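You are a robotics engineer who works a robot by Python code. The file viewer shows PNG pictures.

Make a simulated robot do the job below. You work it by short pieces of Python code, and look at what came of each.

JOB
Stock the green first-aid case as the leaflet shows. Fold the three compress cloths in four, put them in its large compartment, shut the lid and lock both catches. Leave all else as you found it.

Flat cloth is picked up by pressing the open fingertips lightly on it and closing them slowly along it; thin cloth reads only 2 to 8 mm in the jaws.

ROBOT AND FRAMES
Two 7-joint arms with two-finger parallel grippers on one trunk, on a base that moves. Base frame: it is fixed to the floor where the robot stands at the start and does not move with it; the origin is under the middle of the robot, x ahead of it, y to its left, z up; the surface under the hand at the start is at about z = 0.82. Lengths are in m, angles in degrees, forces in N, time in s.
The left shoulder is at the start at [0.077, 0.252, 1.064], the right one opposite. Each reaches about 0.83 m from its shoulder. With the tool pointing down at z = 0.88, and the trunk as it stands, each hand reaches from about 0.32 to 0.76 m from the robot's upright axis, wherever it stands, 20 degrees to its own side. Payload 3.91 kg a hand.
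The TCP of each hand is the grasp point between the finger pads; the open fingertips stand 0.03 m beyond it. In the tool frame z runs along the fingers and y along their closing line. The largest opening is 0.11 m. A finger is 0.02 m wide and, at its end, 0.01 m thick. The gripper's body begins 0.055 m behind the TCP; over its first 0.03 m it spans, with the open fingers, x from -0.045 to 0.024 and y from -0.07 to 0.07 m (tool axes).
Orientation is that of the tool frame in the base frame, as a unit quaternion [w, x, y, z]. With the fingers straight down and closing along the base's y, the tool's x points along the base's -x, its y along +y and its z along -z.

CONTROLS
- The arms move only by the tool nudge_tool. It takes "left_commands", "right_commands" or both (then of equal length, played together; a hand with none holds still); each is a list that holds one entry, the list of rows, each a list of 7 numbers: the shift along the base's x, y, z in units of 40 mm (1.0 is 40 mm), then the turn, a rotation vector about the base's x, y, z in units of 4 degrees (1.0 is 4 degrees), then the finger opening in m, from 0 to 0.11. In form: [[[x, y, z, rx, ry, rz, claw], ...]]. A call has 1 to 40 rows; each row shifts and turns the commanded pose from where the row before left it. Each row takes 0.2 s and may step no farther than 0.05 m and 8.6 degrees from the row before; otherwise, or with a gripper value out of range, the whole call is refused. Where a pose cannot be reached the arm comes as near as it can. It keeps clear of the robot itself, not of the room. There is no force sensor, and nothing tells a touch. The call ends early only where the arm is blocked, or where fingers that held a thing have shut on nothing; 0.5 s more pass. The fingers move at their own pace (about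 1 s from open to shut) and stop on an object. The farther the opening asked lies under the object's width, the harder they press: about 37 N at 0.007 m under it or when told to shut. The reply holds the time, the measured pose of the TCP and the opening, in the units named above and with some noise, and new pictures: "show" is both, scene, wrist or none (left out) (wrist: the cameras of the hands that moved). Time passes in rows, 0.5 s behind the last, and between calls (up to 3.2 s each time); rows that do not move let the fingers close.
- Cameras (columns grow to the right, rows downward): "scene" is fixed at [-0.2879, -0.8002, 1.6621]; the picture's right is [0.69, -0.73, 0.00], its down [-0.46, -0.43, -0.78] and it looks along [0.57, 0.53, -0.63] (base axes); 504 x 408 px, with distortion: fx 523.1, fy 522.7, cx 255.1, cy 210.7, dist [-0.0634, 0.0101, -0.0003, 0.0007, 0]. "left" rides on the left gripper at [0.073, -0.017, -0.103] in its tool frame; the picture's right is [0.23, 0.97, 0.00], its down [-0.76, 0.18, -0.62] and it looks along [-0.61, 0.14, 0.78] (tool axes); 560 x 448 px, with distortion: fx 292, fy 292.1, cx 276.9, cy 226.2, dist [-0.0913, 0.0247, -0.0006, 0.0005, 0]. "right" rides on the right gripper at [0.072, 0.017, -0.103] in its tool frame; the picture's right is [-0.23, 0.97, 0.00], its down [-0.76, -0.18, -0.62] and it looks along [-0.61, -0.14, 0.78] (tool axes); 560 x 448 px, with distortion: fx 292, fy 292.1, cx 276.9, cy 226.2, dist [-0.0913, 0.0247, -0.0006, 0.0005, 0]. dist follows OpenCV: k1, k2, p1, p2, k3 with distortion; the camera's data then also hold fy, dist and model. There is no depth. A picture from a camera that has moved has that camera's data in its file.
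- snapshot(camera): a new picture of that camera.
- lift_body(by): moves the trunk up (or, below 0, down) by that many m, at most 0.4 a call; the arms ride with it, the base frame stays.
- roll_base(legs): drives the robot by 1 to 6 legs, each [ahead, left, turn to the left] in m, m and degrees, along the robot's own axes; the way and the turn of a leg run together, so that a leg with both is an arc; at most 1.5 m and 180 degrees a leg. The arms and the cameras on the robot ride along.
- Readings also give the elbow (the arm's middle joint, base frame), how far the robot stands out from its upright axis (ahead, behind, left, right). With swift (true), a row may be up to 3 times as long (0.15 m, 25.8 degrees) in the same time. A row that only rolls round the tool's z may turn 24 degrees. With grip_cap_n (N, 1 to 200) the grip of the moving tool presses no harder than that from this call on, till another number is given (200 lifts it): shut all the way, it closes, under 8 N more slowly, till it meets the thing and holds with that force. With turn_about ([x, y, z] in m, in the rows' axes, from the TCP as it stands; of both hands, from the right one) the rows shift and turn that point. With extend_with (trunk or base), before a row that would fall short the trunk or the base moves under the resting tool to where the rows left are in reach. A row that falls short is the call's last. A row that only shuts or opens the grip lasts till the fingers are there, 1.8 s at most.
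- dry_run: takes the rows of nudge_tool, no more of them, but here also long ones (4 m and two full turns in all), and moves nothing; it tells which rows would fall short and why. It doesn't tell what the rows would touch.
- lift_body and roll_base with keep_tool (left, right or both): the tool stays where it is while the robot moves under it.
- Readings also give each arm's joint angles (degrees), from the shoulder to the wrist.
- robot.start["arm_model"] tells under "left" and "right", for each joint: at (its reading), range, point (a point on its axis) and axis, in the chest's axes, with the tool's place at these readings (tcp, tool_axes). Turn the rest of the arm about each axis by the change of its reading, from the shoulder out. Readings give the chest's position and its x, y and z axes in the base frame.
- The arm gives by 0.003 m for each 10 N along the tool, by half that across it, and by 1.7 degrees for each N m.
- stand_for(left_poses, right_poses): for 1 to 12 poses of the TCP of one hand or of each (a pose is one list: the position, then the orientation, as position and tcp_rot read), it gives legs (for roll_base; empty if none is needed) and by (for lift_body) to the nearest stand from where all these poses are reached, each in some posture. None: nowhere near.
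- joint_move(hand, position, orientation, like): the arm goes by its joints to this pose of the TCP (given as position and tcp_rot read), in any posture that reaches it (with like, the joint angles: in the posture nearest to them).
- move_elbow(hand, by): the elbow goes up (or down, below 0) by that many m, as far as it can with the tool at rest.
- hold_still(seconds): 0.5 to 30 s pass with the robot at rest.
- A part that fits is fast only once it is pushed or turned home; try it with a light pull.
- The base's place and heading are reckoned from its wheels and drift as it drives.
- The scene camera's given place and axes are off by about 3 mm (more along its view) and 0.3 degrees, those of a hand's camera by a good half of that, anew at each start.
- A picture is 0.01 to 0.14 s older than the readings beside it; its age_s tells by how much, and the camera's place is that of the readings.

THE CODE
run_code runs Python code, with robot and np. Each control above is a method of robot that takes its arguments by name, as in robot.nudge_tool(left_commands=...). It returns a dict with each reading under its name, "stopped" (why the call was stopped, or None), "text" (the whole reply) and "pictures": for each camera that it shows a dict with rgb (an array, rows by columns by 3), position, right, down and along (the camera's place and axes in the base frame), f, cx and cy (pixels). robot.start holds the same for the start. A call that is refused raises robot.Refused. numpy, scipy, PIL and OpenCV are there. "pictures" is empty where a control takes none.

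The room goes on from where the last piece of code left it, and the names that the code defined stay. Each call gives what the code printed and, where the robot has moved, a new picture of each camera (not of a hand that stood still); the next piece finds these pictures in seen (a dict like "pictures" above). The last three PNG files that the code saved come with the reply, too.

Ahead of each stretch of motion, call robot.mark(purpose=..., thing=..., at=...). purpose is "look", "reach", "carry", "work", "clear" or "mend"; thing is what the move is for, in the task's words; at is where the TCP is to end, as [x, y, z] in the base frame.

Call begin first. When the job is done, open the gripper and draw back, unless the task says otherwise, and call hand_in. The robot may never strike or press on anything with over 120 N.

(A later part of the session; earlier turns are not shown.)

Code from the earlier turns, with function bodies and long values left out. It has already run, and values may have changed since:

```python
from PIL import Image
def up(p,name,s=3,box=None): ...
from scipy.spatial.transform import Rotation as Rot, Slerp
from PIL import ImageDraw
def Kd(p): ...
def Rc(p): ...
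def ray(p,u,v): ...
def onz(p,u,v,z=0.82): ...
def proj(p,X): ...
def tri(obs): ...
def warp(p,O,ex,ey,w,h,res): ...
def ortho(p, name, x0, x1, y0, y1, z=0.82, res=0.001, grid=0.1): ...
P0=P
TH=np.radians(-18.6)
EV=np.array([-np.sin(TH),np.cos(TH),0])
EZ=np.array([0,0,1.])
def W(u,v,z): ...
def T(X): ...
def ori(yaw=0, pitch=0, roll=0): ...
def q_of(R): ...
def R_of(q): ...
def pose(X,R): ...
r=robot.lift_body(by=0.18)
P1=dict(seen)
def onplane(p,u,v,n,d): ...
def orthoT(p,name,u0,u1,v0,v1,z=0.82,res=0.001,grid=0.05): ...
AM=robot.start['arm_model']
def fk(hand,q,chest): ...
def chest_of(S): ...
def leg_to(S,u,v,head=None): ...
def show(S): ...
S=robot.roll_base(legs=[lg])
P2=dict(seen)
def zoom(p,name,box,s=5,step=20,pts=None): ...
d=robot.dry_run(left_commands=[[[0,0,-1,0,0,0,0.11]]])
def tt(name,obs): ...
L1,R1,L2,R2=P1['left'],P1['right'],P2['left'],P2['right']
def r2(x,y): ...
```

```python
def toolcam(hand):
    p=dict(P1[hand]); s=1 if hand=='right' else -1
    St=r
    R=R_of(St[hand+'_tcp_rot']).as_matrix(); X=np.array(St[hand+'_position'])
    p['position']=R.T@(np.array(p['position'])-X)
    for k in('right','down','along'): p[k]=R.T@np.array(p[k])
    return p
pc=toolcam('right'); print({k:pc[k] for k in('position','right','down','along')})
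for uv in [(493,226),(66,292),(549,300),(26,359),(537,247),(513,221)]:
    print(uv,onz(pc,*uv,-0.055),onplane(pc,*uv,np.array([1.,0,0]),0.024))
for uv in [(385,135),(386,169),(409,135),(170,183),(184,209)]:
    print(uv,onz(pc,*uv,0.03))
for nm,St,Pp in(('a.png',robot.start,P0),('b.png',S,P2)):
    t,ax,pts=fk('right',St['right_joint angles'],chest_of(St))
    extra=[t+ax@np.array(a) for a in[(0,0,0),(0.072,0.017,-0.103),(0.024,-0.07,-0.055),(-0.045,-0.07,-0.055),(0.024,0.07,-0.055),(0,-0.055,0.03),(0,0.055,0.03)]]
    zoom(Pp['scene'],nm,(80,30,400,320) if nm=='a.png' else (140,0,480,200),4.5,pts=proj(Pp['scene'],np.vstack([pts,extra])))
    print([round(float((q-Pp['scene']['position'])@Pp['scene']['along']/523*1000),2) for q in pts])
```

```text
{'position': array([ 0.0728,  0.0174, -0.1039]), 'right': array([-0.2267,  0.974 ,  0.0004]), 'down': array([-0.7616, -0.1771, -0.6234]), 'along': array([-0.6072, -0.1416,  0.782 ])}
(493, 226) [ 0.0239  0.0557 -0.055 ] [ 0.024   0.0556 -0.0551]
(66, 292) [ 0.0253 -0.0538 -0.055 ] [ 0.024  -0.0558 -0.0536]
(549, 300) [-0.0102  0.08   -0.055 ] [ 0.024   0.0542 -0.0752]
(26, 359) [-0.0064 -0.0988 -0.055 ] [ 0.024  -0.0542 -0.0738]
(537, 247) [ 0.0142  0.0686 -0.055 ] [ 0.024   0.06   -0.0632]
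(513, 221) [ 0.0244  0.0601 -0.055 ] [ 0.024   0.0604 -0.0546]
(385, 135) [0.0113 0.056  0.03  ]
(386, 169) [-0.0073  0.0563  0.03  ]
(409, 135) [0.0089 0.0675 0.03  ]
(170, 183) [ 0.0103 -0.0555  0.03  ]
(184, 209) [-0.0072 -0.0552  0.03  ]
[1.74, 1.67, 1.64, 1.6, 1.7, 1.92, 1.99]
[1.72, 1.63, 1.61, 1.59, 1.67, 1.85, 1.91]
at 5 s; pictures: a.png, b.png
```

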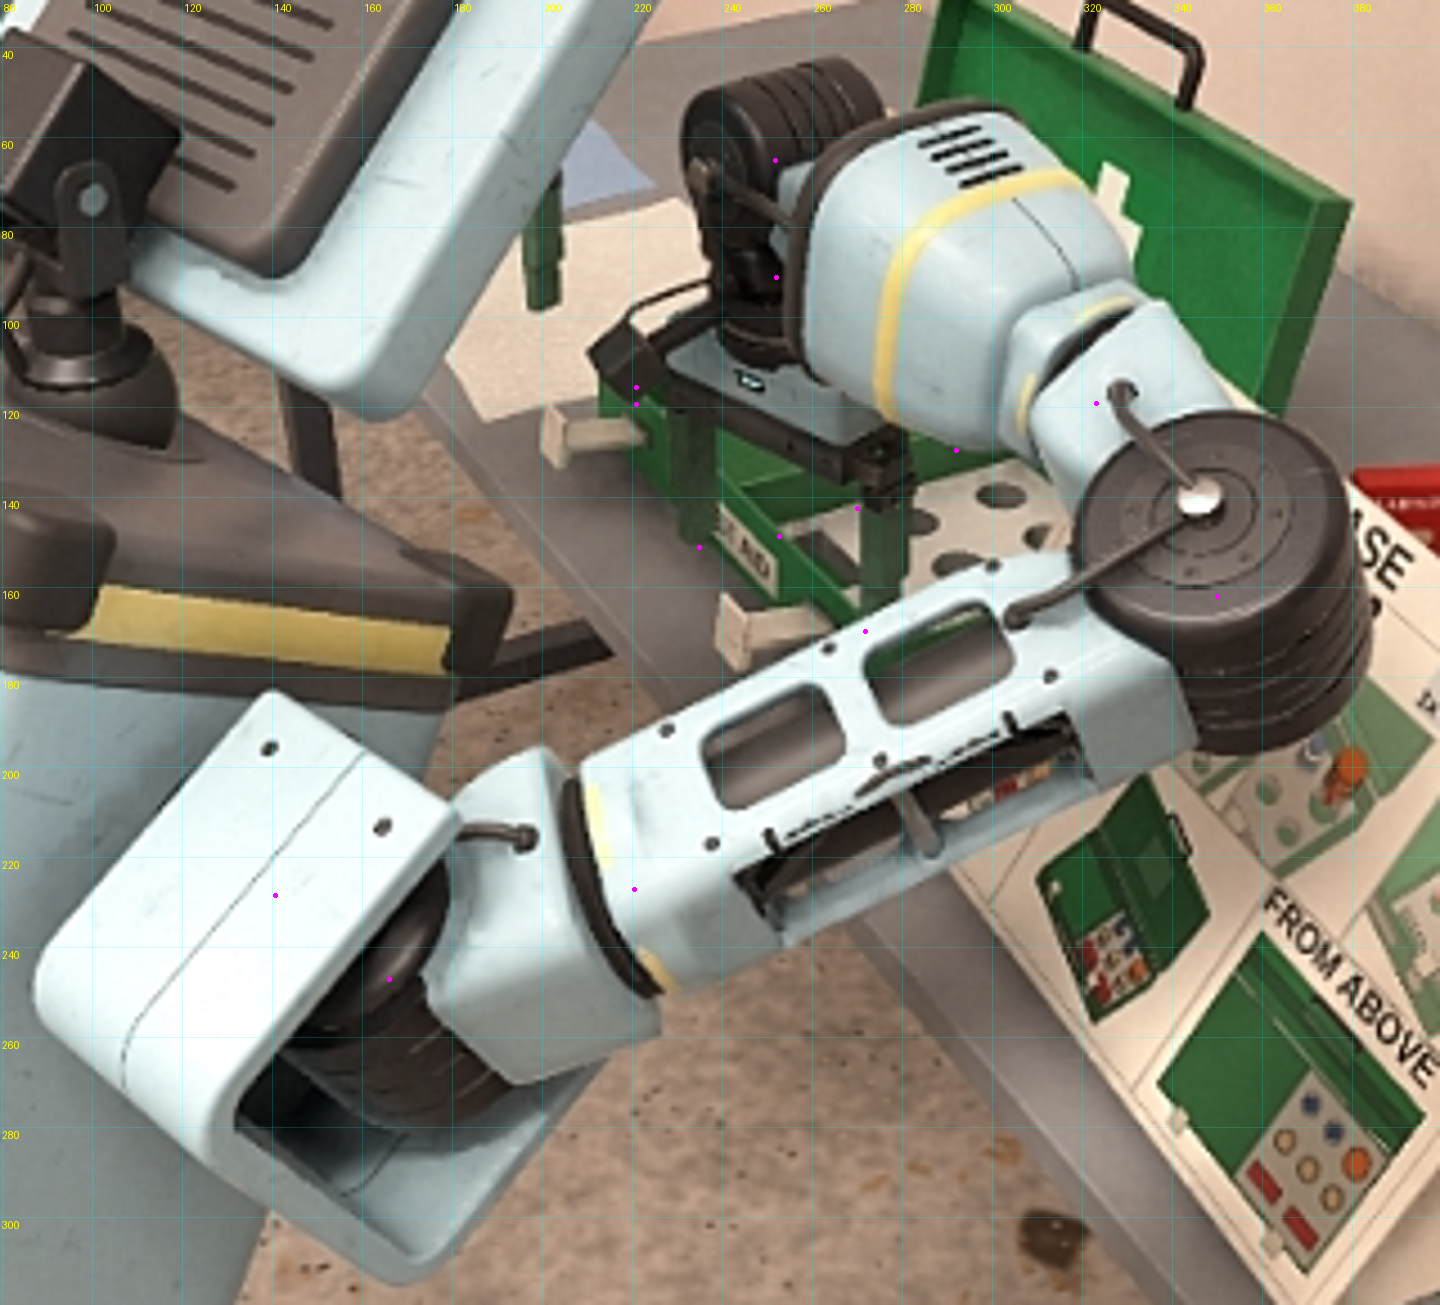

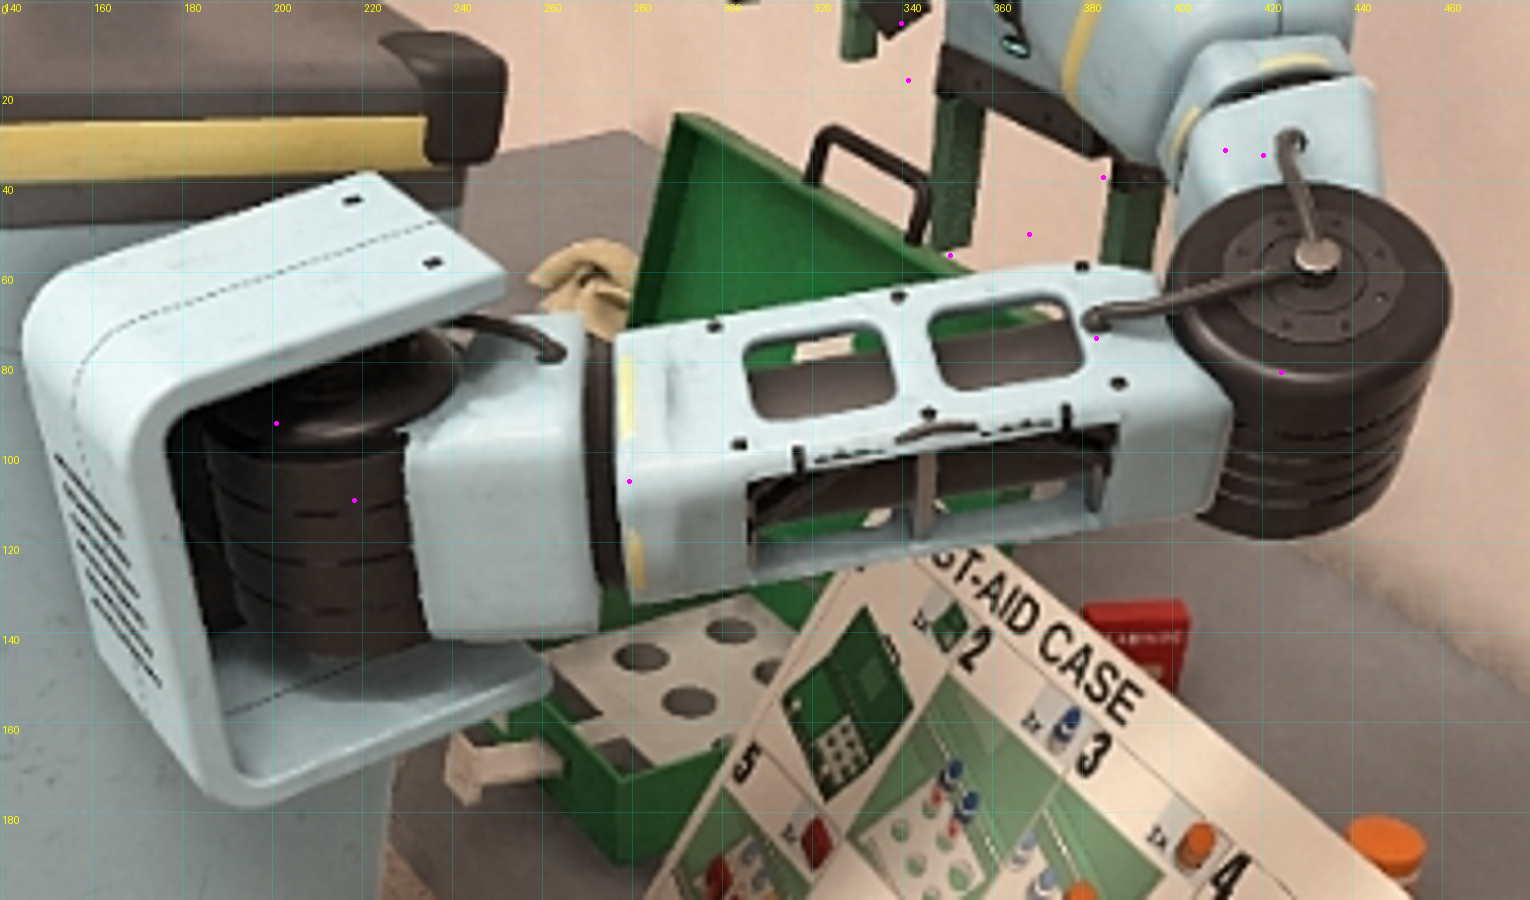

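```python
from scipy.optimize import least_squares
RT=Rot.from_euler('z',TH).as_matrix()  # table->base
def swivel(pts,hand):
    s,e,w=pts[1],pts[3],pts[5]; a=(w-s)/np.linalg.norm(w-s); upv=EZ-a*a[2]; upv/=np.linalg.norm(upv)
    out=np.cross(upv,a)*(1 if hand=='left' else -1); d=e-s
    return np.degrees(np.arctan2(d@upv,d@out))
for St in(robot.start,S):
    for h in('left','right'): print(h,swivel(fk(h,St[h+'_joint angles'],chest_of(St))[2],h))
def ik(hand,X,R,sw,chest,q0):
    rg=np.array(AM[hand]['range']); Rm=R.as_matrix()
    def f(q):
        t,ax,pts=fk(hand,q,chest)
        return np.r_[(t-X)*10,Rot.from_matrix(ax@Rm.T).as_rotvec()*2,np.radians((swivel(pts,hand)-sw+180)%360-180)*0.1]
    s=least_squares(f,np.clip(q0,rg[:,0]+1,rg[:,1]-1),bounds=(rg[:,0],rg[:,1]),x_scale=30,max_nfev=60)
    return s.x,np.linalg.norm(s.fun[:3])/10,np.degrees(np.linalg.norm(s.fun[3:6])/2)
def boxpts(x,y,z,st=0.012):
    g=[np.linspace(a,b,max(2,int(np.ceil((b-a)/st))+1)) for a,b in(x,y,z)]
    G=np.stack(np.meshgrid(*g,indexing='ij'),-1).reshape(-1,3)
    m=np.zeros(len(G),bool)
    for i,(a,b) in enumerate((x,y,z)): m|=np.isclose(G[:,i],a)|np.isclose(G[:,i],b)
    return G[m]
def hand_parts(hand,op):
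    s=1 if hand=='right' else -1; hy=max(0.057,op/2+0.016)
    Rcam=np.array([[-0.23*s,0.97,0],[-0.76,-0.18*s,-0.62],[-0.61,-0.14*s,0.78]])
    cam=boxpts((-0.02,0.02),(-0.017,0.017),(-0.03,0.002))@Rcam+np.array([0.073,0.017*s,-0.103])
    f=np.vstack([boxpts((-0.01,0.01),(op/2,op/2+0.012),(0.0,0.03),0.008),boxpts((-0.011,0.011),(op/2,op/2+0.018),(-0.055,0.0),0.008)])
    return dict(body=np.vstack([boxpts((-0.045,0.024),(-hy,hy),(-0.09,-0.055)),boxpts((-0.04,0.03),(-0.045,0.045),(-0.125,-0.09))]),cam=np.vstack([cam,boxpts((0.02,0.09),(0.017*s-0.012,0.017*s+0.012),(-0.14,-0.125))]),fing=np.vstack([f,f*[1,-1,1]]))
def seg(a,b,n): return a+np.linspace(0,1,n)[:,None]*(b-a)
def arm_parts(hand,t,ax,pts,op):
    out={k:(t+v@ax.T,0.) for k,v in hand_parts(hand,op).items()}
    if pts is not None:
        s,e,w=pts[1],pts[3],pts[5]; a=(e-w)/np.linalg.norm(e-w)
        out['upper']=(seg(s,e,10),0.055); out['elbow']=(e[None],0.07); out['fore']=(seg(w+0.15*a,e,6),0.055)
        b=np.cross(a,[0.1,0.2,1]);b/=np.linalg.norm(b);c=np.cross(a,b);an=np.linspace(0,2*np.pi,16,endpoint=False)
        ring=np.cos(an)[:,None]*b+np.sin(an)[:,None]*c
        out['shell']=(np.vstack([w+a*d+ring*0.055 for d in np.linspace(0.055,0.15,6)]),0.015)
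    out['wrist']=((t-0.19*ax[:,2])[None],0.048); out['shaft']=(seg(t-0.12*ax[:,2],t-0.19*ax[:,2],5),0.03)
    return out
def obox(O,ex,ey,lx,ly,lz):
    ex=np.array(ex,float);ex/=np.linalg.norm(ex);ey=np.array(ey,float);ey-=ex*(ex@ey);ey/=np.linalg.norm(ey);ez=np.cross(ex,ey)
    lo=np.array([lx[0],ly[0],lz[0]]);hi=np.array([lx[1],ly[1],lz[1]])
    return (np.array(O,float),np.array([ex,ey,ez]),(lo+hi)/2,(hi-lo)/2)
def abox(u,v,z): return obox([0,0,0],[1,0,0],[0,1,0],u,v,z)
def sdf(B,Xt):
    O,M,c,h=B; q=np.abs((Xt-O)@M.T-c)-h
    return np.linalg.norm(np.maximum(q,0),axis=1)+np.minimum(q.max(1),0)
def cyl(u,v,r,top): return abox((u-r*0.9,u+r*0.9),(v-r*0.9,v+r*0.9),(0.8,top))
OB=dict(leaf=obox([0.525,0.046,0.82],[-0.028,-0.42,0],[0.155,-0.01,0.243],(0,0.428),(0,0.295),(-0.003,0.003)),
 leafbase=obox([0.525,0.046,0.82],[-0.028,-0.42,0],[1,0,0],(0,0.428),(0,0.195),(0,0.004)),
 leafstrut=obox([0.525,0.046,0.82],[-0.028,-0.42,0],[1,0,0],(0.03,0.40),(0.10,0.195),(0,0.17)),
 lid=obox([0.777,0.1,0.885],[0,1,0],[0.051,0,0.215],(0,0.413),(0,0.222),(0,0.04)),
 handle=obox([0.777,0.1,0.885],[0,1,0],[0.051,0,0.215],(0.145,0.27),(0.22,0.265),(0.01,0.03)),
 wallF=abox((0.551,0.557),(0.1,0.512),(0.8,0.881)),wallB=abox((0.763,0.771),(0.1,0.512),(0.8,0.881)),wallR=abox((0.551,0.771),(0.1,0.106),(0.8,0.881)),
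 wallL=abox((0.551,0.771),(0.507,0.513),(0.8,0.881)),div=abox((0.551,0.771),(0.295,0.302),(0.8,0.878)),
 catchR=abox((0.48,0.55),(0.153,0.194),(0.85,0.89)),catchL=abox((0.48,0.55),(0.418,0.458),(0.85,0.89)),
 table=abox((0.452,1.19),(-0.43,1.17),(0.76,0.82)),wall=abox((1.19,1.4),(-3,3),(0,3)))
ITEMS=dict(blueA=cyl(0.768,0.052,0.016,0.89),blueB=cyl(1.10,-0.265,0.016,0.89),jar=cyl(0.918,-0.136,0.023,0.875),roll1=cyl(0.765,-0.24,0.018,0.885),roll2=cyl(0.92,-0.275,0.018,0.885),roll3=cyl(1.075,-0.37,0.018,0.885),
 box1=obox([0.945,0.115,0.82],[1,-0.45,0],[0,1,0],(-0.033,0.033),(-0.011,0.011),(0,0.06)),box2=obox([0.845,-0.35,0.82],[0.4,-1,0],[1,0,0],(-0.033,0.033),(-0.011,0.011),(0,0.06)))
def clear(parts,skip=(),n=3):
    res=[]
    for pn,(X,rad) in parts.items():
        Xt=X@RT
        for on,B in {**OB,**ITEMS}.items():
            if on in skip: continue
            res.append((round(float(sdf(B,Xt).min()-rad),3),pn,on))
    res.sort(); return res[:n]
def evalpose(hand,X,R,sw,chest,q0,op,skip=()):
    q,ep,er=ik(hand,X,R,sw,chest,q0); t,ax,pts=fk(hand,q,chest)
    return q,ep,er,clear(arm_parts(hand,t,ax,pts,op),skip),swivel(pts,hand)
ch=chest_of(S)
for yaw,pit,rol in[(90,0,0),(90,10,0),(90,15,0),(60,10,0),(60,15,10),(60,15,-10),(45,10,0),(30,10,0),(30,10,-10),(0,15,-10),(-40,20,0),(0,10,0),(15,12,-8)]:
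    q,ep,er,c,sw=evalpose('left',W(0.768,0.052,0.882),ori(yaw,pit,rol),20,ch,np.array(S['left_joint angles']),0.05,('blueA',))
    print(yaw,pit,rol,q.round(0),round(ep,3),round(er,1),c)
```

```text
left 9.071002493380133
right 7.9035827163645305
left -9.831846817059303
right -13.123795005799819
90 0 0 [  91.   -8. -117.   54.  -81.   65.  -29.] 0.0 0.0 [(0.003, 'body', 'lid'), (0.02, 'body', 'leafstrut'), (0.021, 'shell', 'leaf')]
90 10 0 [  89.  -15. -117.   44.  -84.   75.  -30.] 0.0 0.0 [(-0.004, 'shell', 'leaf'), (0.005, 'body', 'leafstrut'), (0.013, 'body', 'lid')]
90 15 0 [  87.  -19. -118.   37.  -85.   80.  -32.] 0.0 0.0 [(-0.016, 'shell', 'leaf'), (0.002, 'body', 'leafstrut'), (0.019, 'body', 'lid')]
60 10 0 [  90.  -12. -117.   52.  -89.   71.  -53.] 0.0 0.0 [(-0.005, 'cam', 'leafstrut'), (-0.002, 'shell', 'leaf'), (0.016, 'fing', 'wallR')]
60 15 10 [  85.  -23. -117.   29.  -87.   84.  -64.] 0.0 0.1 [(-0.012, 'shell', 'leaf'), (0.01, 'body', 'leafstrut'), (0.01, 'cam', 'leafstrut')]
60 15 -10 [  92.   -9. -118.   64. -104.   67.  -40.] 0.0 0.0 [(-0.025, 'cam', 'leafstrut'), (-0.018, 'wrist', 'leaf'), (-0.0, 'shaft', 'leaf')]
45 10 0 [  91.  -10. -117.   56.  -92.   68.  -65.] 0.0 0.0 [(-0.025, 'cam', 'leafstrut'), (0.005, 'shell', 'leaf'), (0.01, 'fing', 'wallR')]
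30 10 0 [  92.   -9. -117.   60.  -94.   66.  -77.] 0.0 0.0 [(-0.025, 'cam', 'leafstrut'), (0.005, 'wrist', 'leaf'), (0.006, 'fing', 'wallR')]
30 10 -10 [  93.   -2. -117.   70. -101.   56.  -70.] 0.0 0.0 [(-0.02, 'cam', 'leafstrut'), (-0.001, 'wrist', 'leaf'), (0.005, 'fing', 'wallR')]
0 15 -10 [  93.    1. -118.   75. -103.   49.  -98.] 0.0 0.0 [(-0.011, 'body', 'lid'), (0.004, 'fing', 'lid'), (0.004, 'fing', 'wallB')]
-40 20 0 [  93.    2. -118.   76. -105.   46. -136.] 0.0 0.0 [(-0.003, 'body', 'lid'), (0.003, 'fing', 'lid'), (0.013, 'body', 'leafstrut')]
0 10 0 [  92.   -5. -117.   65.  -95.   60. -105.] 0.0 0.0 [(-0.009, 'body', 'lid'), (0.001, 'cam', 'leafstrut'), (0.004, 'body', 'leafstrut')]
15 12 -8 [  93.   -2. -117.   71. -101.   55.  -85.] 0.0 0.0 [(-0.011, 'cam', 'leafstrut'), (0.0, 'body', 'lid'), (0.001, 'wrist', 'leaf')]
at 5 s; pictures: none, as the robot has not moved
```

```python
OB['leafstrut']=obox([0.525,0.046,0.82],[-0.028,-0.42,0],[1,0,0],(0.08,0.36),(0.10,0.195),(0,0.15))
import itertools,time
def fastarm(hand,X,R,sw,chest):
    cp,ca=chest; s=cp+ca@np.array(AM[hand]['point'][1]); ax=R.as_matrix(); w=X-0.19*ax[:,2]
    l1,l2=0.3338,0.3086; d=np.linalg.norm(w-s)
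    if d>l1+l2-0.004: return None
    a=(w-s)/d; upv=EZ-a*a[2]; upv/=np.linalg.norm(upv); out=np.cross(upv,a)*(1 if hand=='left' else -1)
    x=(l1*l1-l2*l2+d*d)/(2*d); h=np.sqrt(l1*l1-x*x)
    e=s+a*x+h*(np.cos(np.radians(sw))*out+np.sin(np.radians(sw))*upv)
    return np.array([s,s,s,e,e,w,w])
def qclear(hand,X,R,sw,chest,op,skip=(),n=3):
    pts=fastarm(hand,X,R,sw,chest)
    if pts is None: return [(-9,'reach','')]
    return clear(arm_parts(hand,X,R.as_matrix(),pts,op),skip,n)
for sw in(-10,25):
    res=[]
    for yaw,pit,rol in itertools.product([-100,-90,-75,-60,-45,60,75,90,105,120,135,150],[-10,-5,0,5,10,15,25],[-15,-8,0,8,15]):
        c=qclear('left',W(0.768,0.052,0.882),ori(yaw,pit,rol),sw,ch,0.05,('blueA',)); res.append((c[0][0],yaw,pit,rol,c))
    res.sort(reverse=True)
    print(sw)
    for x in [x for x in res if x[1]>0][:6]+[x for x in res if x[1]<0][:4]: print(x[1:])
zoom(P2['scene'],'a.png',(380,170,504,330),7)
```

```text
-10
(60, 0, 0, [(0.009, 'body', 'lid'), (0.017, 'fing', 'wallR'), (0.018, 'shell', 'leaf')])
(90, 5, -8, [(0.008, 'body', 'lid'), (0.008, 'wrist', 'leaf'), (0.01, 'shell', 'leaf')])
(75, 0, -8, [(0.008, 'body', 'lid'), (0.013, 'wrist', 'leaf'), (0.022, 'cam', 'leafstrut')])
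(60, 0, 8, [(0.008, 'body', 'lid'), (0.013, 'shell', 'leaf'), (0.014, 'shell', 'lid')])
(60, 0, -15, [(0.008, 'body', 'lid'), (0.009, 'wrist', 'leaf'), (0.016, 'fing', 'wallR')])
(90, 5, 8, [(0.007, 'body', 'lid'), (0.01, 'shell', 'leaf'), (0.013, 'shell', 'lid')])
(-90, 0, 0, [(0.018, 'body', 'lid'), (0.018, 'shell', 'leaf'), (0.023, 'wrist', 'lid')])
(-100, 0, 0, [(0.014, 'cam', 'lid'), (0.018, 'shell', 'leaf'), (0.022, 'body', 'lid')])
(-100, 5, 8, [(0.013, 'body', 'lid'), (0.022, 'wrist', 'leaf'), (0.023, 'cam', 'lid')])
(-100, 0, 8, [(0.012, 'wrist', 'leaf'), (0.023, 'body', 'lid'), (0.026, 'cam', 'lid')])
25
(75, 5, 8, [(0.009, 'shell', 'leaf'), (0.012, 'body', 'lid'), (0.017, 'shell', 'lid')])
(60, 0, 0, [(0.009, 'body', 'lid'), (0.017, 'fing', 'wallR'), (0.02, 'cam', 'leafstrut')])
(90, 5, -8, [(0.008, 'body', 'lid'), (0.008, 'wrist', 'leaf'), (0.013, 'shell', 'leaf')])
(75, 0, -8, [(0.008, 'body', 'lid'), (0.013, 'wrist', 'leaf'), (0.022, 'cam', 'leafstrut')])
(60, 5, 0, [(0.008, 'shell', 'leaf'), (0.009, 'cam', 'leafstrut'), (0.013, 'body', 'lid')])
(60, 0, 8, [(0.008, 'body', 'lid'), (0.015, 'shell', 'lid'), (0.017, 'shell', 'leaf')])
(-90, 0, 0, [(0.018, 'body', 'lid'), (0.021, 'shell', 'leaf'), (0.023, 'wrist', 'lid')])
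(-90, -5, -8, [(0.014, 'cam', 'lid'), (0.014, 'shell', 'lid'), (0.015, 'shell', 'leaf')])
(-100, 0, 0, [(0.014, 'cam', 'lid'), (0.021, 'shell', 'leaf'), (0.022, 'body', 'lid')])
(-100, 5, 8, [(0.013, 'body', 'lid'), (0.022, 'wrist', 'leaf'), (0.023, 'cam', 'lid')])
at 5 s; pictures: a.png
```

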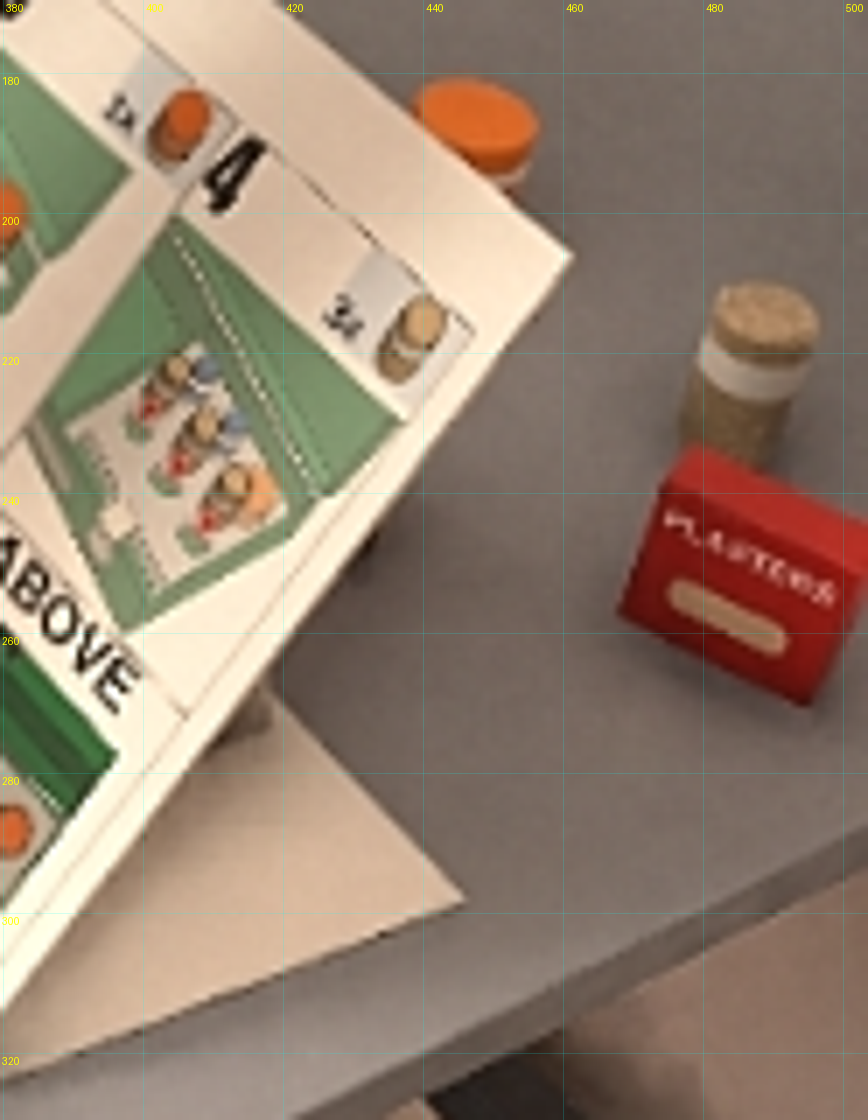

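```python
OB['leafstrut']=obox([0.525,0.046,0.82],[-0.028,-0.42,0],[1,0,0],(0.10,0.33),(0.10,0.195),(0,0.15))
OPEN={'left':0.11,'right':0.11}
def cur(hand): return np.array(S[hand+'_position'],float),R_of(S[hand+'_tcp_rot'])
def path(hand,wps,start=None,blend=1.5):
    """wps: (X,R,opening,speed per row); None keeps. returns list of (X,R,op) per row"""
    X,R=start or cur(hand); op=OPEN[hand]; N=20; D=[(X,R.as_quat(),op)]
    for w in wps:
        w=list(w)+[None]*(5-len(w)); X2=X if w[0] is None else np.array(w[0],float); R2=R if w[1] is None else w[1]; o2=op if w[2] is None else w[2]; sp=w[3] or 0.04
        rv=(R2*R.inv()).as_rotvec(); n=max(np.linalg.norm(X2-X)/sp,np.degrees(np.linalg.norm(rv))/(7.5*min(1,sp/0.025)),w[4] or 0,0.05); n=int(np.ceil(n*N))
        for i in range(1,n+1):
            f=i/n; q=(Rot.from_rotvec(rv*f)*R).as_quat(); q=q if q@D[-1][1]>0 else -q
            D.append((X+(X2-X)*f,q,op+(o2-op)*f))
        X,R,op=X2,R2,o2
    A=np.array([np.r_[a,b,c] for a,b,c in D]); k=max(1,int(blend*N))
    A=np.vstack([np.repeat(A[:1],k-1,0),A,np.repeat(A[-1:],k-1,0)]); A=np.stack([np.convolve(A[:,j],np.ones(k)/k,'valid') for j in range(8)],1)
    n=int(np.ceil((len(A)-1)/N)); idx=np.linspace(0,len(A)-1,n+1)[1:]
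    A=np.stack([np.interp(idx,np.arange(len(A)),A[:,j]) for j in range(8)],1)
    return [(a[:3],Rot.from_quat(a[3:7]),float(np.clip(a[7],0,0.11))) for a in A]
def rows_of(hand,pth,start=None):
    X,R=start or cur(hand); out=[]
    for X2,R2,o in pth:
        out.append([float(a) for a in np.r_[(X2-X)/0.04,np.degrees((R2*R.inv()).as_rotvec())/4,round(o,4)]]); X,R=X2,R2
    return out
def cmds(L,Rr):
    n=max(len(p) for p in(L,Rr) if p); kw={}
    for h,p in(('left',L),('right',Rr)):
        if p: kw[h+'_commands']=[rows_of(h,list(p)+[p[-1]]*(n-len(p)))]
    return kw
def check(hand,pth,sw=None,skip=(),chest=None,verbose=False):
    chs=chest or chest_of(S)
    if sw is None: sw=swivel(fk(hand,S[hand+'_joint angles'],chest_of(S))[2],hand)
    res=[(qclear(hand,X,R,sw,chs,o,skip,1)[0],i) for i,(X,R,o) in enumerate(pth)]
    if verbose: print(res)
    print(hand,'rows',len(pth),'sw',round(sw),'min clear',sorted(res)[:3])
def dry(L=None,Rr=None): print(robot.dry_run(**cmds(L,Rr))['text'])
LOG=[]
def go(L=None,Rr=None,show_='both',**kw):
    global S
    S=robot.nudge_tool(**cmds(L,Rr),show=show_,**kw)
    for h,p in(('left',L),('right',Rr)):
        if p:
            OPEN[h]=p[-1][2]; X,R=cur(h)
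            print(h,'err mm',(T(X-p[-1][0])*1000).round(1),'deg',round(np.degrees((R*p[-1][1].inv()).magnitude()),2),'sw',round(swivel(fk(h,S[h+'_joint angles'],chest_of(S))[2],h),1))
    if S['stopped']: print(S['text'])
    show(S); LOG.append(S); return S['pictures']
pl=path('left',[(W(0.745,0.16,1.20),ori(30),0.08),(W(0.762,0.045,1.12),ori(60),0.06),(W(0.764,0.048,1.02),ori(60),0.06)])
pr=path('right',[(W(0.74,-0.22,1.26),ori(0,10)),(W(0.78,-0.30,1.26),ori(0,15))])
check('left',pl,verbose=True); check('right',pr); dry(pl,pr)
print([round(float(np.linalg.norm(a[0]-b[0])),2) for a,b in zip(pl,pr)])
```

```text
[((0.083, 'fing', 'handle'), 0), ((0.081, 'fing', 'handle'), 1), ((0.089, 'fing', 'handle'), 2), ((0.091, 'fing', 'lid'), 3), ((0.085, 'fing', 'lid'), 4), ((0.072, 'fing', 'lid'), 5), ((0.055, 'fing', 'lid'), 6), ((0.051, 'fing', 'lid'), 7), ((0.06, 'fing', 'lid'), 8), ((0.043, 'fing', 'leaf'), 9), ((0.04, 'body', 'lid'), 10), ((0.031, 'body', 'lid'), 11), ((0.028, 'body', 'leaf'), 12)]
left rows 13 sw -10 min clear [((0.028, 'body', 'leaf'), 12), ((0.031, 'body', 'lid'), 11), ((0.04, 'body', 'lid'), 10)]
right rows 9 sw -13 min clear [((0.139, 'fing', 'leaf'), 0), ((0.143, 'fing', 'leaf'), 1), ((0.149, 'fing', 'leaf'), 2)]
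every row is in reach
[0.37, 0.37, 0.36, 0.36, 0.37, 0.37, 0.38, 0.39, 0.38]
at 5 s; pictures: scene
```

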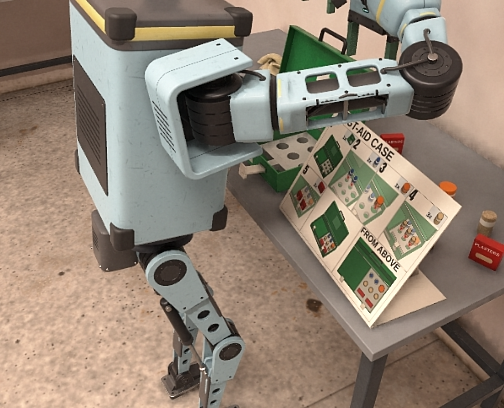

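```python
robot.mark(purpose="reach",thing="first blue bottle",at=W(0.768,0.052,0.882).tolist())
P3=go(pl,pr)
```

```text
left err mm [ 0.2 -0.4 -0.8] deg 0.14 sw 8.0
right err mm [ 0.3  0.7 -0.4] deg 0.29 sw -10.8
t 8.5 stopped None | base uv [0.2752 0.1014] head 0.3 out [0.54, 0.28, 0.31, 0.59] chest [0.2682 0.104  1.2576]
  left [0.7642 0.0476 1.0192] ypr [60.1 -0.1  0. ] open 0.0603 elb [0.618 0.317 1.251] [98.9, -2.0, -99.2, 65.8, -85.9, 81.7, -52.9]
  right [ 0.7803 -0.2993  1.2596] ypr [ 0.3 15.   0.1] open 0.11 elb [ 0.474 -0.418  1.32 ] [117.4, 59.5, -83.7, 87.6, -88.4, 99.5, -151.5]
at 8 s; pictures: scene, right, left
```

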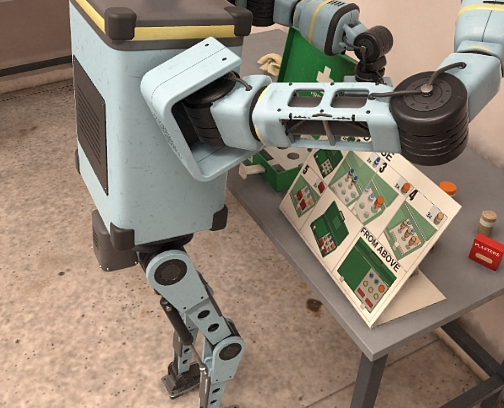

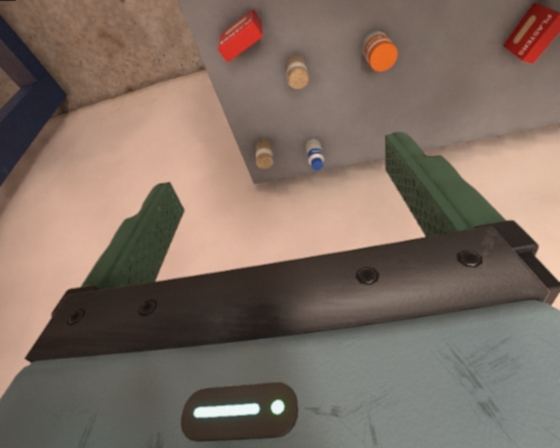

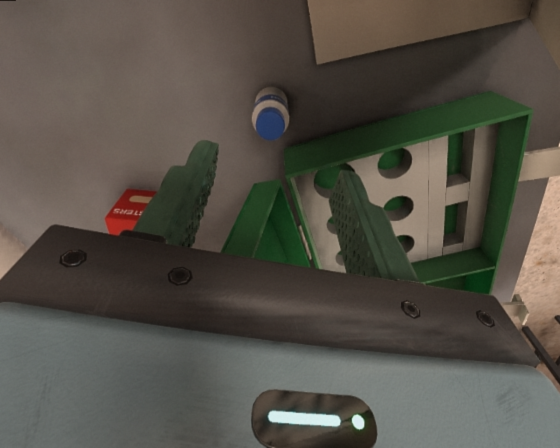

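```python
L3,R3=P3['left'],P3['right']
zoom(L3,'a.png',(200,60,360,260),7,step=10)
def follow(hand,q,pth,chest,Wt=None,sub=2):
    q=np.array(q,float); rg=np.array(AM[hand]['range']); out=[]; Wt=np.ones(7) if Wt is None else np.array(Wt,float)
    for X,R,o in pth:
        for it in range(4):
            t,ax,pts=fk(hand,q,chest); e=np.r_[X-t,Rot.from_matrix(R.as_matrix()@ax.T).as_rotvec()]
            J=jac(hand,q,chest); Wi=np.diag(1/Wt); dq=Wi@J.T@np.linalg.solve(J@Wi@J.T+1e-6*np.eye(6),e)
            q=q+np.degrees(dq)*(0.5 if it==0 else 1)
        out.append(q.copy())
    return out
def jac(hand,q,chest):
    m=AM[hand]; Rm=np.eye(3); t=np.zeros(3); Pp=[];A=[]
    for i in range(7):
        p=np.array(m['point'][i]); a=np.array(m['axis'][i]); a=a/np.linalg.norm(a)
        Pp.append(Rm@p+t);A.append(Rm@a)
        Ri=Rot.from_rotvec(a*np.radians(q[i]-m['at'][i])).as_matrix(); t=t+Rm@(p-Ri@p); Rm=Rm@Ri
    tcp=Rm@np.array(m['tcp'])+t; ca=chest[1]
    return np.array([np.r_[ca@np.cross(a,tcp-p),ca@a] for a,p in zip(A,Pp)]).T
for h,p_,q0 in(('left',pl,[110.3, 32.5, -76.7, 77.7, -84.2, 110.9, -132.0]),('right',pr,[105.5, 31.2, -67.9, 102.4, -78.4, 113.6, -105.6])):
    q=follow(h,q0,p_,chest_of(S))[-1]; print(q.round(1),swivel(fk(h,q,chest_of(S))[2],h),S[h+'_joint angles'])
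```

```text
[ 93.7  -1.5 -90.7  65.9 -94.3  87.5 -52.8] -2.1472195336862874 [98.9, -2.0, -99.2, 65.8, -85.9, 81.7, -52.9]
[ 104.4   57.7  -64.7   87.7  -96.   107.2 -151.7] -21.426220530267496 [117.4, 59.5, -83.7, 87.6, -88.4, 99.5, -151.5]
at 8 s; pictures: a.png
```

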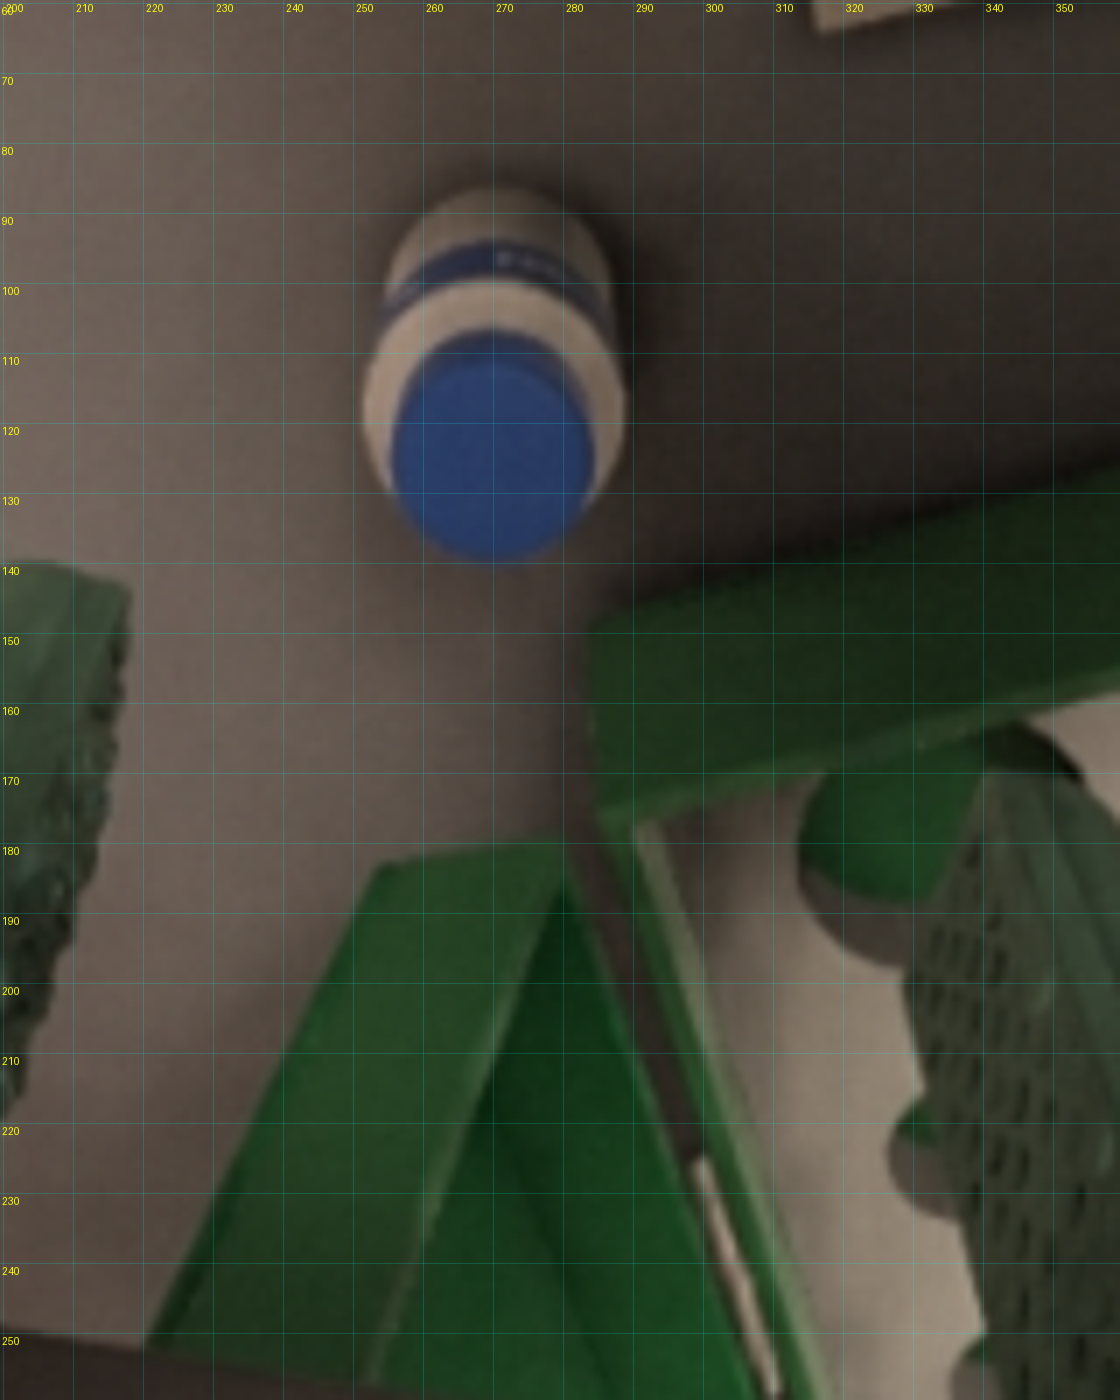

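```python
def circ(p,uv,z):
    X=T([onz(p,u,v,z) for u,v in uv])[:,:2]; A=np.c_[2*X,np.ones(len(X))]; s=np.linalg.lstsq(A,(X**2).sum(1),rcond=None)[0]
    rad=np.sqrt(s[2]+s[:2]@s[:2]); return s[:2],round(rad,4),round(float(np.std(np.linalg.norm(X-s[:2],axis=1))),4)
def ring(u,v,z,rad,n=24): return np.array([W(u+rad*np.cos(a),v+rad*np.sin(a),z) for a in np.linspace(0,2*np.pi,n,endpoint=False)])
for z in(0.88,0.885,0.89): print('cap',z,circ(L3,[(270,111.3),(255.4,125),(284.4,125),(270,140)],z))
for z in(0.86,0.865,0.87): print('shoulder',z,circ(L3,[(270,99.3),(251.4,118),(288.8,118),(256.5,105),(283.5,105)],z))
print('foot',circ(L3,[(270,86.2),(254.6,101),(286.6,101),(260,90),(281,90)],0.82))
tt('blueA top',[(L1,22.5,153.5),r2(972,437),(L3,270,125.5)])
tt('case BR top',[(L1,52.8,167),(R1,309,247),r2(1103,410),(L2,122.5,9.5),(L3,284.6,175.6)])
print(T(onz(L3,283.5,149,0.82)),T(onz(L3,284.6,175.6,0.88)),T(onz(L3,280,180,0.885)))
print('lid rim',T(onplane(L3,250.5,255,EV,0.102)),T(onplane(L3,280,180,EV,0.102)))
def nullv(h,q,chs):
    n=np.linalg.svd(jac(h,q,chs))[2][-1]; return n*np.sign(-n[2])
for St in(robot.start,r,S):
    for h in('left','right'):
        q=np.array(St[h+'_joint angles']); n=nullv(h,q,chest_of(St)); print(h,n.round(2),'start',round(n@(q-np.array(AM[h]['at'])),1),'mid',round(n@(q-np.mean(AM[h]['range'],1)),1))
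```

```text
cap 0.88 (array([0.7728, 0.0558]), np.float64(0.0123), 0.0001)
cap 0.885 (array([0.7721, 0.0541]), np.float64(0.012), 0.0001)
cap 0.89 (array([0.7715, 0.0525]), np.float64(0.0118), 0.0001)
shoulder 0.86 (array([0.773 , 0.0558]), np.float64(0.0168), 0.0)
shoulder 0.865 (array([0.7724, 0.0543]), np.float64(0.0165), 0.0)
shoulder 0.87 (array([0.7718, 0.0527]), np.float64(0.0161), 0.0)
foot (array([0.7724, 0.0531]), np.float64(0.0161), 0.0001)
blueA top [0.77   0.0527 0.8829] [0.0005, 0.0022, 0.0027]
case BR top [0.7714 0.1031 0.88  ] [0.0008, 0.002, 0.0027, 0.0008, 0.0028]
[0.7738 0.1043 0.82  ] [0.7739 0.1047 0.88  ] [0.7786 0.1052 0.885 ]
lid rim [0.7992 0.102  0.9813] [0.7777 0.102  0.8909]
left [ 0.49 -0.06 -0.7   0.    0.32 -0.37 -0.16] start 0.0 mid 82.4
right [ 0.55  0.01 -0.65  0.    0.23 -0.41 -0.22] start -0.0 mid 78.4
left [ 0.41  0.08 -0.7   0.    0.44 -0.38 -0.04] start -46.2 mid 1.1
right [ 0.48  0.17 -0.64  0.    0.31 -0.47 -0.11] start -48.1 mid -2.3
left [ 0.37 -0.06 -0.59  0.    0.59 -0.4  -0.03] start -24.2 mid -2.1
right [ 0.52  0.03 -0.75  0.    0.28 -0.29 -0.01] start -27.6 mid 45.0
at 8 s; pictures: none, as the robot has not moved
```

```python
pl=path('left',[(W(0.771,0.0515,0.95),ori(60),0.05,0.03),(W(0.7715,0.052,0.881),ori(60),0.05,0.02)])
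OB['lid']=obox([0.778,0.103,0.885],[0,1,0],[0.051,0,0.215],(0,0.41),(0,0.222),(0,0.04))
check('left',pl,skip=('blueA',))
P4=go(pl,show_='wrist')
```

```text
left rows 8 sw 8 min clear [((0.009, 'body', 'lid'), 7), ((0.01, 'body', 'lid'), 6), ((0.012, 'body', 'lid'), 5)]
left err mm [0.2 0.4 0.6] deg 0.14 sw 6.9
t 10.4 stopped None | base uv [0.2753 0.1014] head 0.3 out [0.55, 0.28, 0.31, 0.59] chest [0.2682 0.1039 1.2576]
  left [0.7717 0.0524 0.8816] ypr [59.9  0.   0.1] open 0.0493 elb [0.604 0.291 1.172] [85.4, -6.7, -105.3, 52.1, -92.2, 71.3, -59.5]
  right [ 0.7803 -0.2995  1.2596] ypr [ 0.3 15.   0.1] open 0.11 elb [ 0.474 -0.418  1.32 ] [117.4, 59.5, -83.7, 87.6, -88.4, 99.5, -151.5]
at 10 s; pictures: scene, left
```

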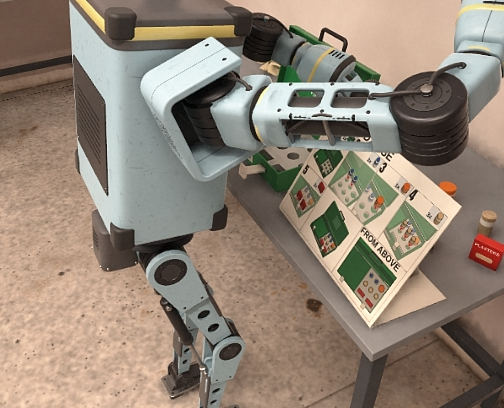

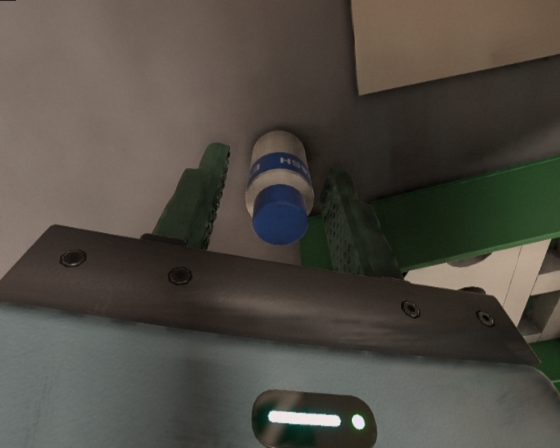

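```python
def grip(hand,op,cap=None,show_='wrist',n=1):
    global S
    kw={hand+'_commands':[[[0,0,0,0,0,0,op]]*n],'show':show_}
    if cap: kw['grip_cap_n']=cap
    S=robot.nudge_tool(**kw); OPEN[hand]=op
    if S['stopped']: print(S['text'])
    show(S); LOG.append(S); return S['pictures']
P5=grip('left',0.0,15)
del ITEMS['blueA']
pl=path('left',[(W(0.766,0.052,0.965),ori(60),0,0.025),(W(0.72,0.13,0.975),ori(50),0,0.03),(W(0.715,0.22,0.975),ori(15),0,0.03),(W(0.726,0.261,0.96),ori(0),0,0.025)])
check('left',[(a,b,0.032) for a,b,c in pl],verbose=True); dry(pl)
zoom(P5['left'],'a.png',(200,110,360,270),7,step=10)
```

```text
t 11.8 stopped None | base uv [0.2753 0.1014] head 0.3 out [0.55, 0.28, 0.31, 0.59] chest [0.2682 0.1039 1.2576]
  left [0.7717 0.0527 0.8811] ypr [59.9  0.   0.1] open 0.031 elb [0.604 0.291 1.172] [85.3, -6.6, -105.4, 52.1, -92.3, 71.2, -59.5]
  right [ 0.7804 -0.2994  1.2594] ypr [ 0.3 14.9  0.1] open 0.11 elb [ 0.474 -0.418  1.32 ] [117.4, 59.5, -83.7, 87.6, -88.4, 99.5, -151.5]
[((0.01, 'body', 'lid'), 0), ((0.013, 'body', 'lid'), 1), ((0.017, 'body', 'lid'), 2), ((0.019, 'body', 'lid'), 3), ((0.012, 'body', 'lid'), 4), ((0.003, 'body', 'lid'), 5), ((0.005, 'cam', 'leaf'), 6), ((0.017, 'cam', 'leaf'), 7), ((0.023, 'body', 'lid'), 8), ((0.027, 'body', 'lid'), 9), ((0.031, 'body', 'lid'), 10), ((0.036, 'body', 'lid'), 11), ((0.037, 'body', 'lid'), 12), ((0.037, 'body', 'lid'), 13), ((0.037, 'body', 'lid'), 14)]
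left rows 15 sw 7 min clear [((0.003, 'body', 'lid'), 5), ((0.005, 'cam', 'leaf'), 6), ((0.01, 'body', 'lid'), 0)]
every row is in reach
at 12 s; pictures: scene, left, a.png
```

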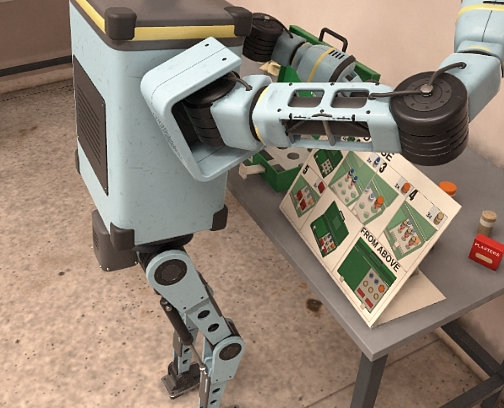

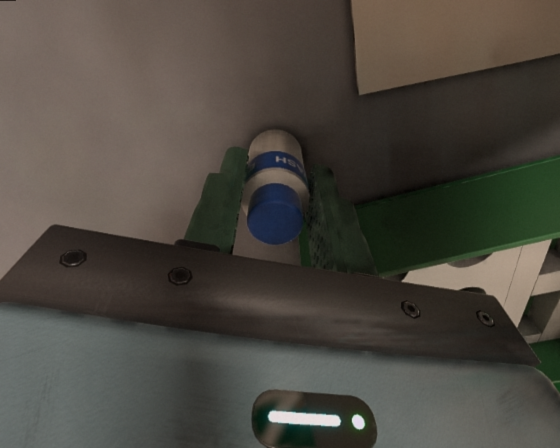

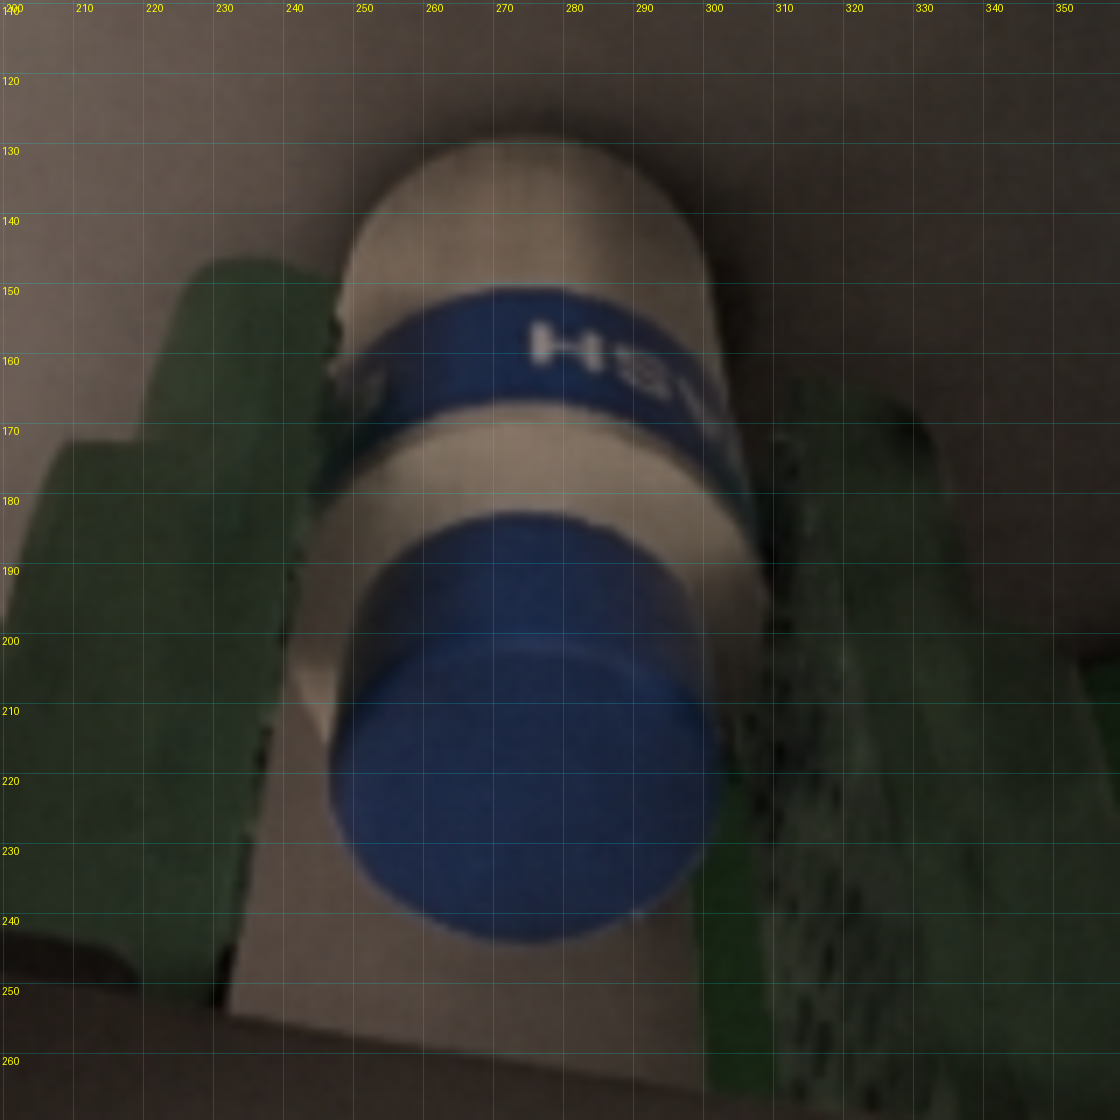

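```python
L5=P5['left']; X5,R5=cur('left')
for z in(0.885,0.888,0.891): print('cap',z,circ(L5,[(274.5,202),(246.6,221.5),(302.8,221.5),(274.5,244.4)],z))
print('foot',circ(L5,[(275,128.7),(250,143),(299,143),(260,133),(290,133)],0.82),T(X5))
pl=path('left',[(W(0.767,0.052,0.96),ori(60),0,0.025),(W(0.76,0.055,1.01),ori(60),0,0.035),(W(0.735,0.13,1.02),ori(42),0,0.035),(W(0.72,0.22,0.99),ori(12),0,0.035),(W(0.726,0.261,0.96),ori(0),0,0.025)])
check('left',[(a,b,0.032) for a,b,c in pl],verbose=True)
```

```text
cap 0.885 (array([0.7737, 0.0552]), np.float64(0.012), 0.0003)
cap 0.888 (array([0.773 , 0.0529]), np.float64(0.0116), 0.0003)
cap 0.891 (array([0.7723, 0.0507]), np.float64(0.0112), 0.0003)
foot (array([0.7734, 0.0531]), np.float64(0.0165), 0.0001) [0.7717 0.0527 0.8811]
[((0.01, 'body', 'lid'), 0), ((0.013, 'body', 'lid'), 1), ((0.017, 'body', 'lid'), 2), ((0.02, 'body', 'lid'), 3), ((0.024, 'body', 'lid'), 4), ((0.019, 'body', 'lid'), 5), ((0.008, 'body', 'lid'), 6), ((0.014, 'body', 'lid'), 7), ((0.02, 'body', 'lid'), 8), ((0.025, 'body', 'lid'), 9), ((0.031, 'body', 'lid'), 10), ((0.037, 'body', 'lid'), 11), ((0.038, 'body', 'lid'), 12), ((0.037, 'body', 'lid'), 13), ((0.037, 'body', 'lid'), 14)]
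left rows 15 sw 7 min clear [((0.008, 'body', 'lid'), 6), ((0.01, 'body', 'lid'), 0), ((0.013, 'body', 'lid'), 1)]
at 12 s; pictures: none, as the robot has not moved
```

```python
pl=path('left',[(W(0.767,0.052,0.96),ori(60),0,0.025),(W(0.755,0.055,1.02),ori(60),0,0.035),(W(0.72,0.12,1.025),ori(45),0,0.035),(W(0.715,0.22,0.99),ori(12),0,0.035),(W(0.726,0.261,0.96),ori(0),0,0.025)])
check('left',[(a,b,0.032) for a,b,c in pl])
robot.mark(purpose="carry",thing="first blue bottle",at=W(0.726,0.261,0.887).tolist())
P6=go(pl,show_='wrist')
def bright(p,g=0.7):
    q=dict(p); q['rgb']=(255*(p['rgb']/255.)**g).astype(np.uint8); return q
zoom(bright(P6['left']),'a.png',(80,0,400,270),5,step=10)
```

```text
left rows 16 sw 7 min clear [((0.01, 'body', 'lid'), 0), ((0.012, 'body', 'lid'), 1), ((0.016, 'body', 'lid'), 2)]
left err mm [ 0.1 -0.3  0.5] deg 0.18 sw 11.0
t 15.4 stopped None | base uv [0.2752 0.1014] head 0.3 out [0.53, 0.28, 0.48, 0.59] chest [0.2686 0.1036 1.2574]
  left [0.7261 0.2607 0.9605] ypr [ 0.1 -0.1 -0.1] open 0.0308 elb [0.579 0.518 1.24 ] [97.6, 33.5, -106.3, 99.1, -93.6, 73.3, -114.0]
  right [ 0.7804 -0.2994  1.2595] ypr [ 0.3 15.   0.1] open 0.11 elb [ 0.474 -0.418  1.32 ] [117.5, 59.6, -83.6, 87.7, -88.4, 99.6, -151.5]
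at 15 s; pictures: scene, left, a.png
```

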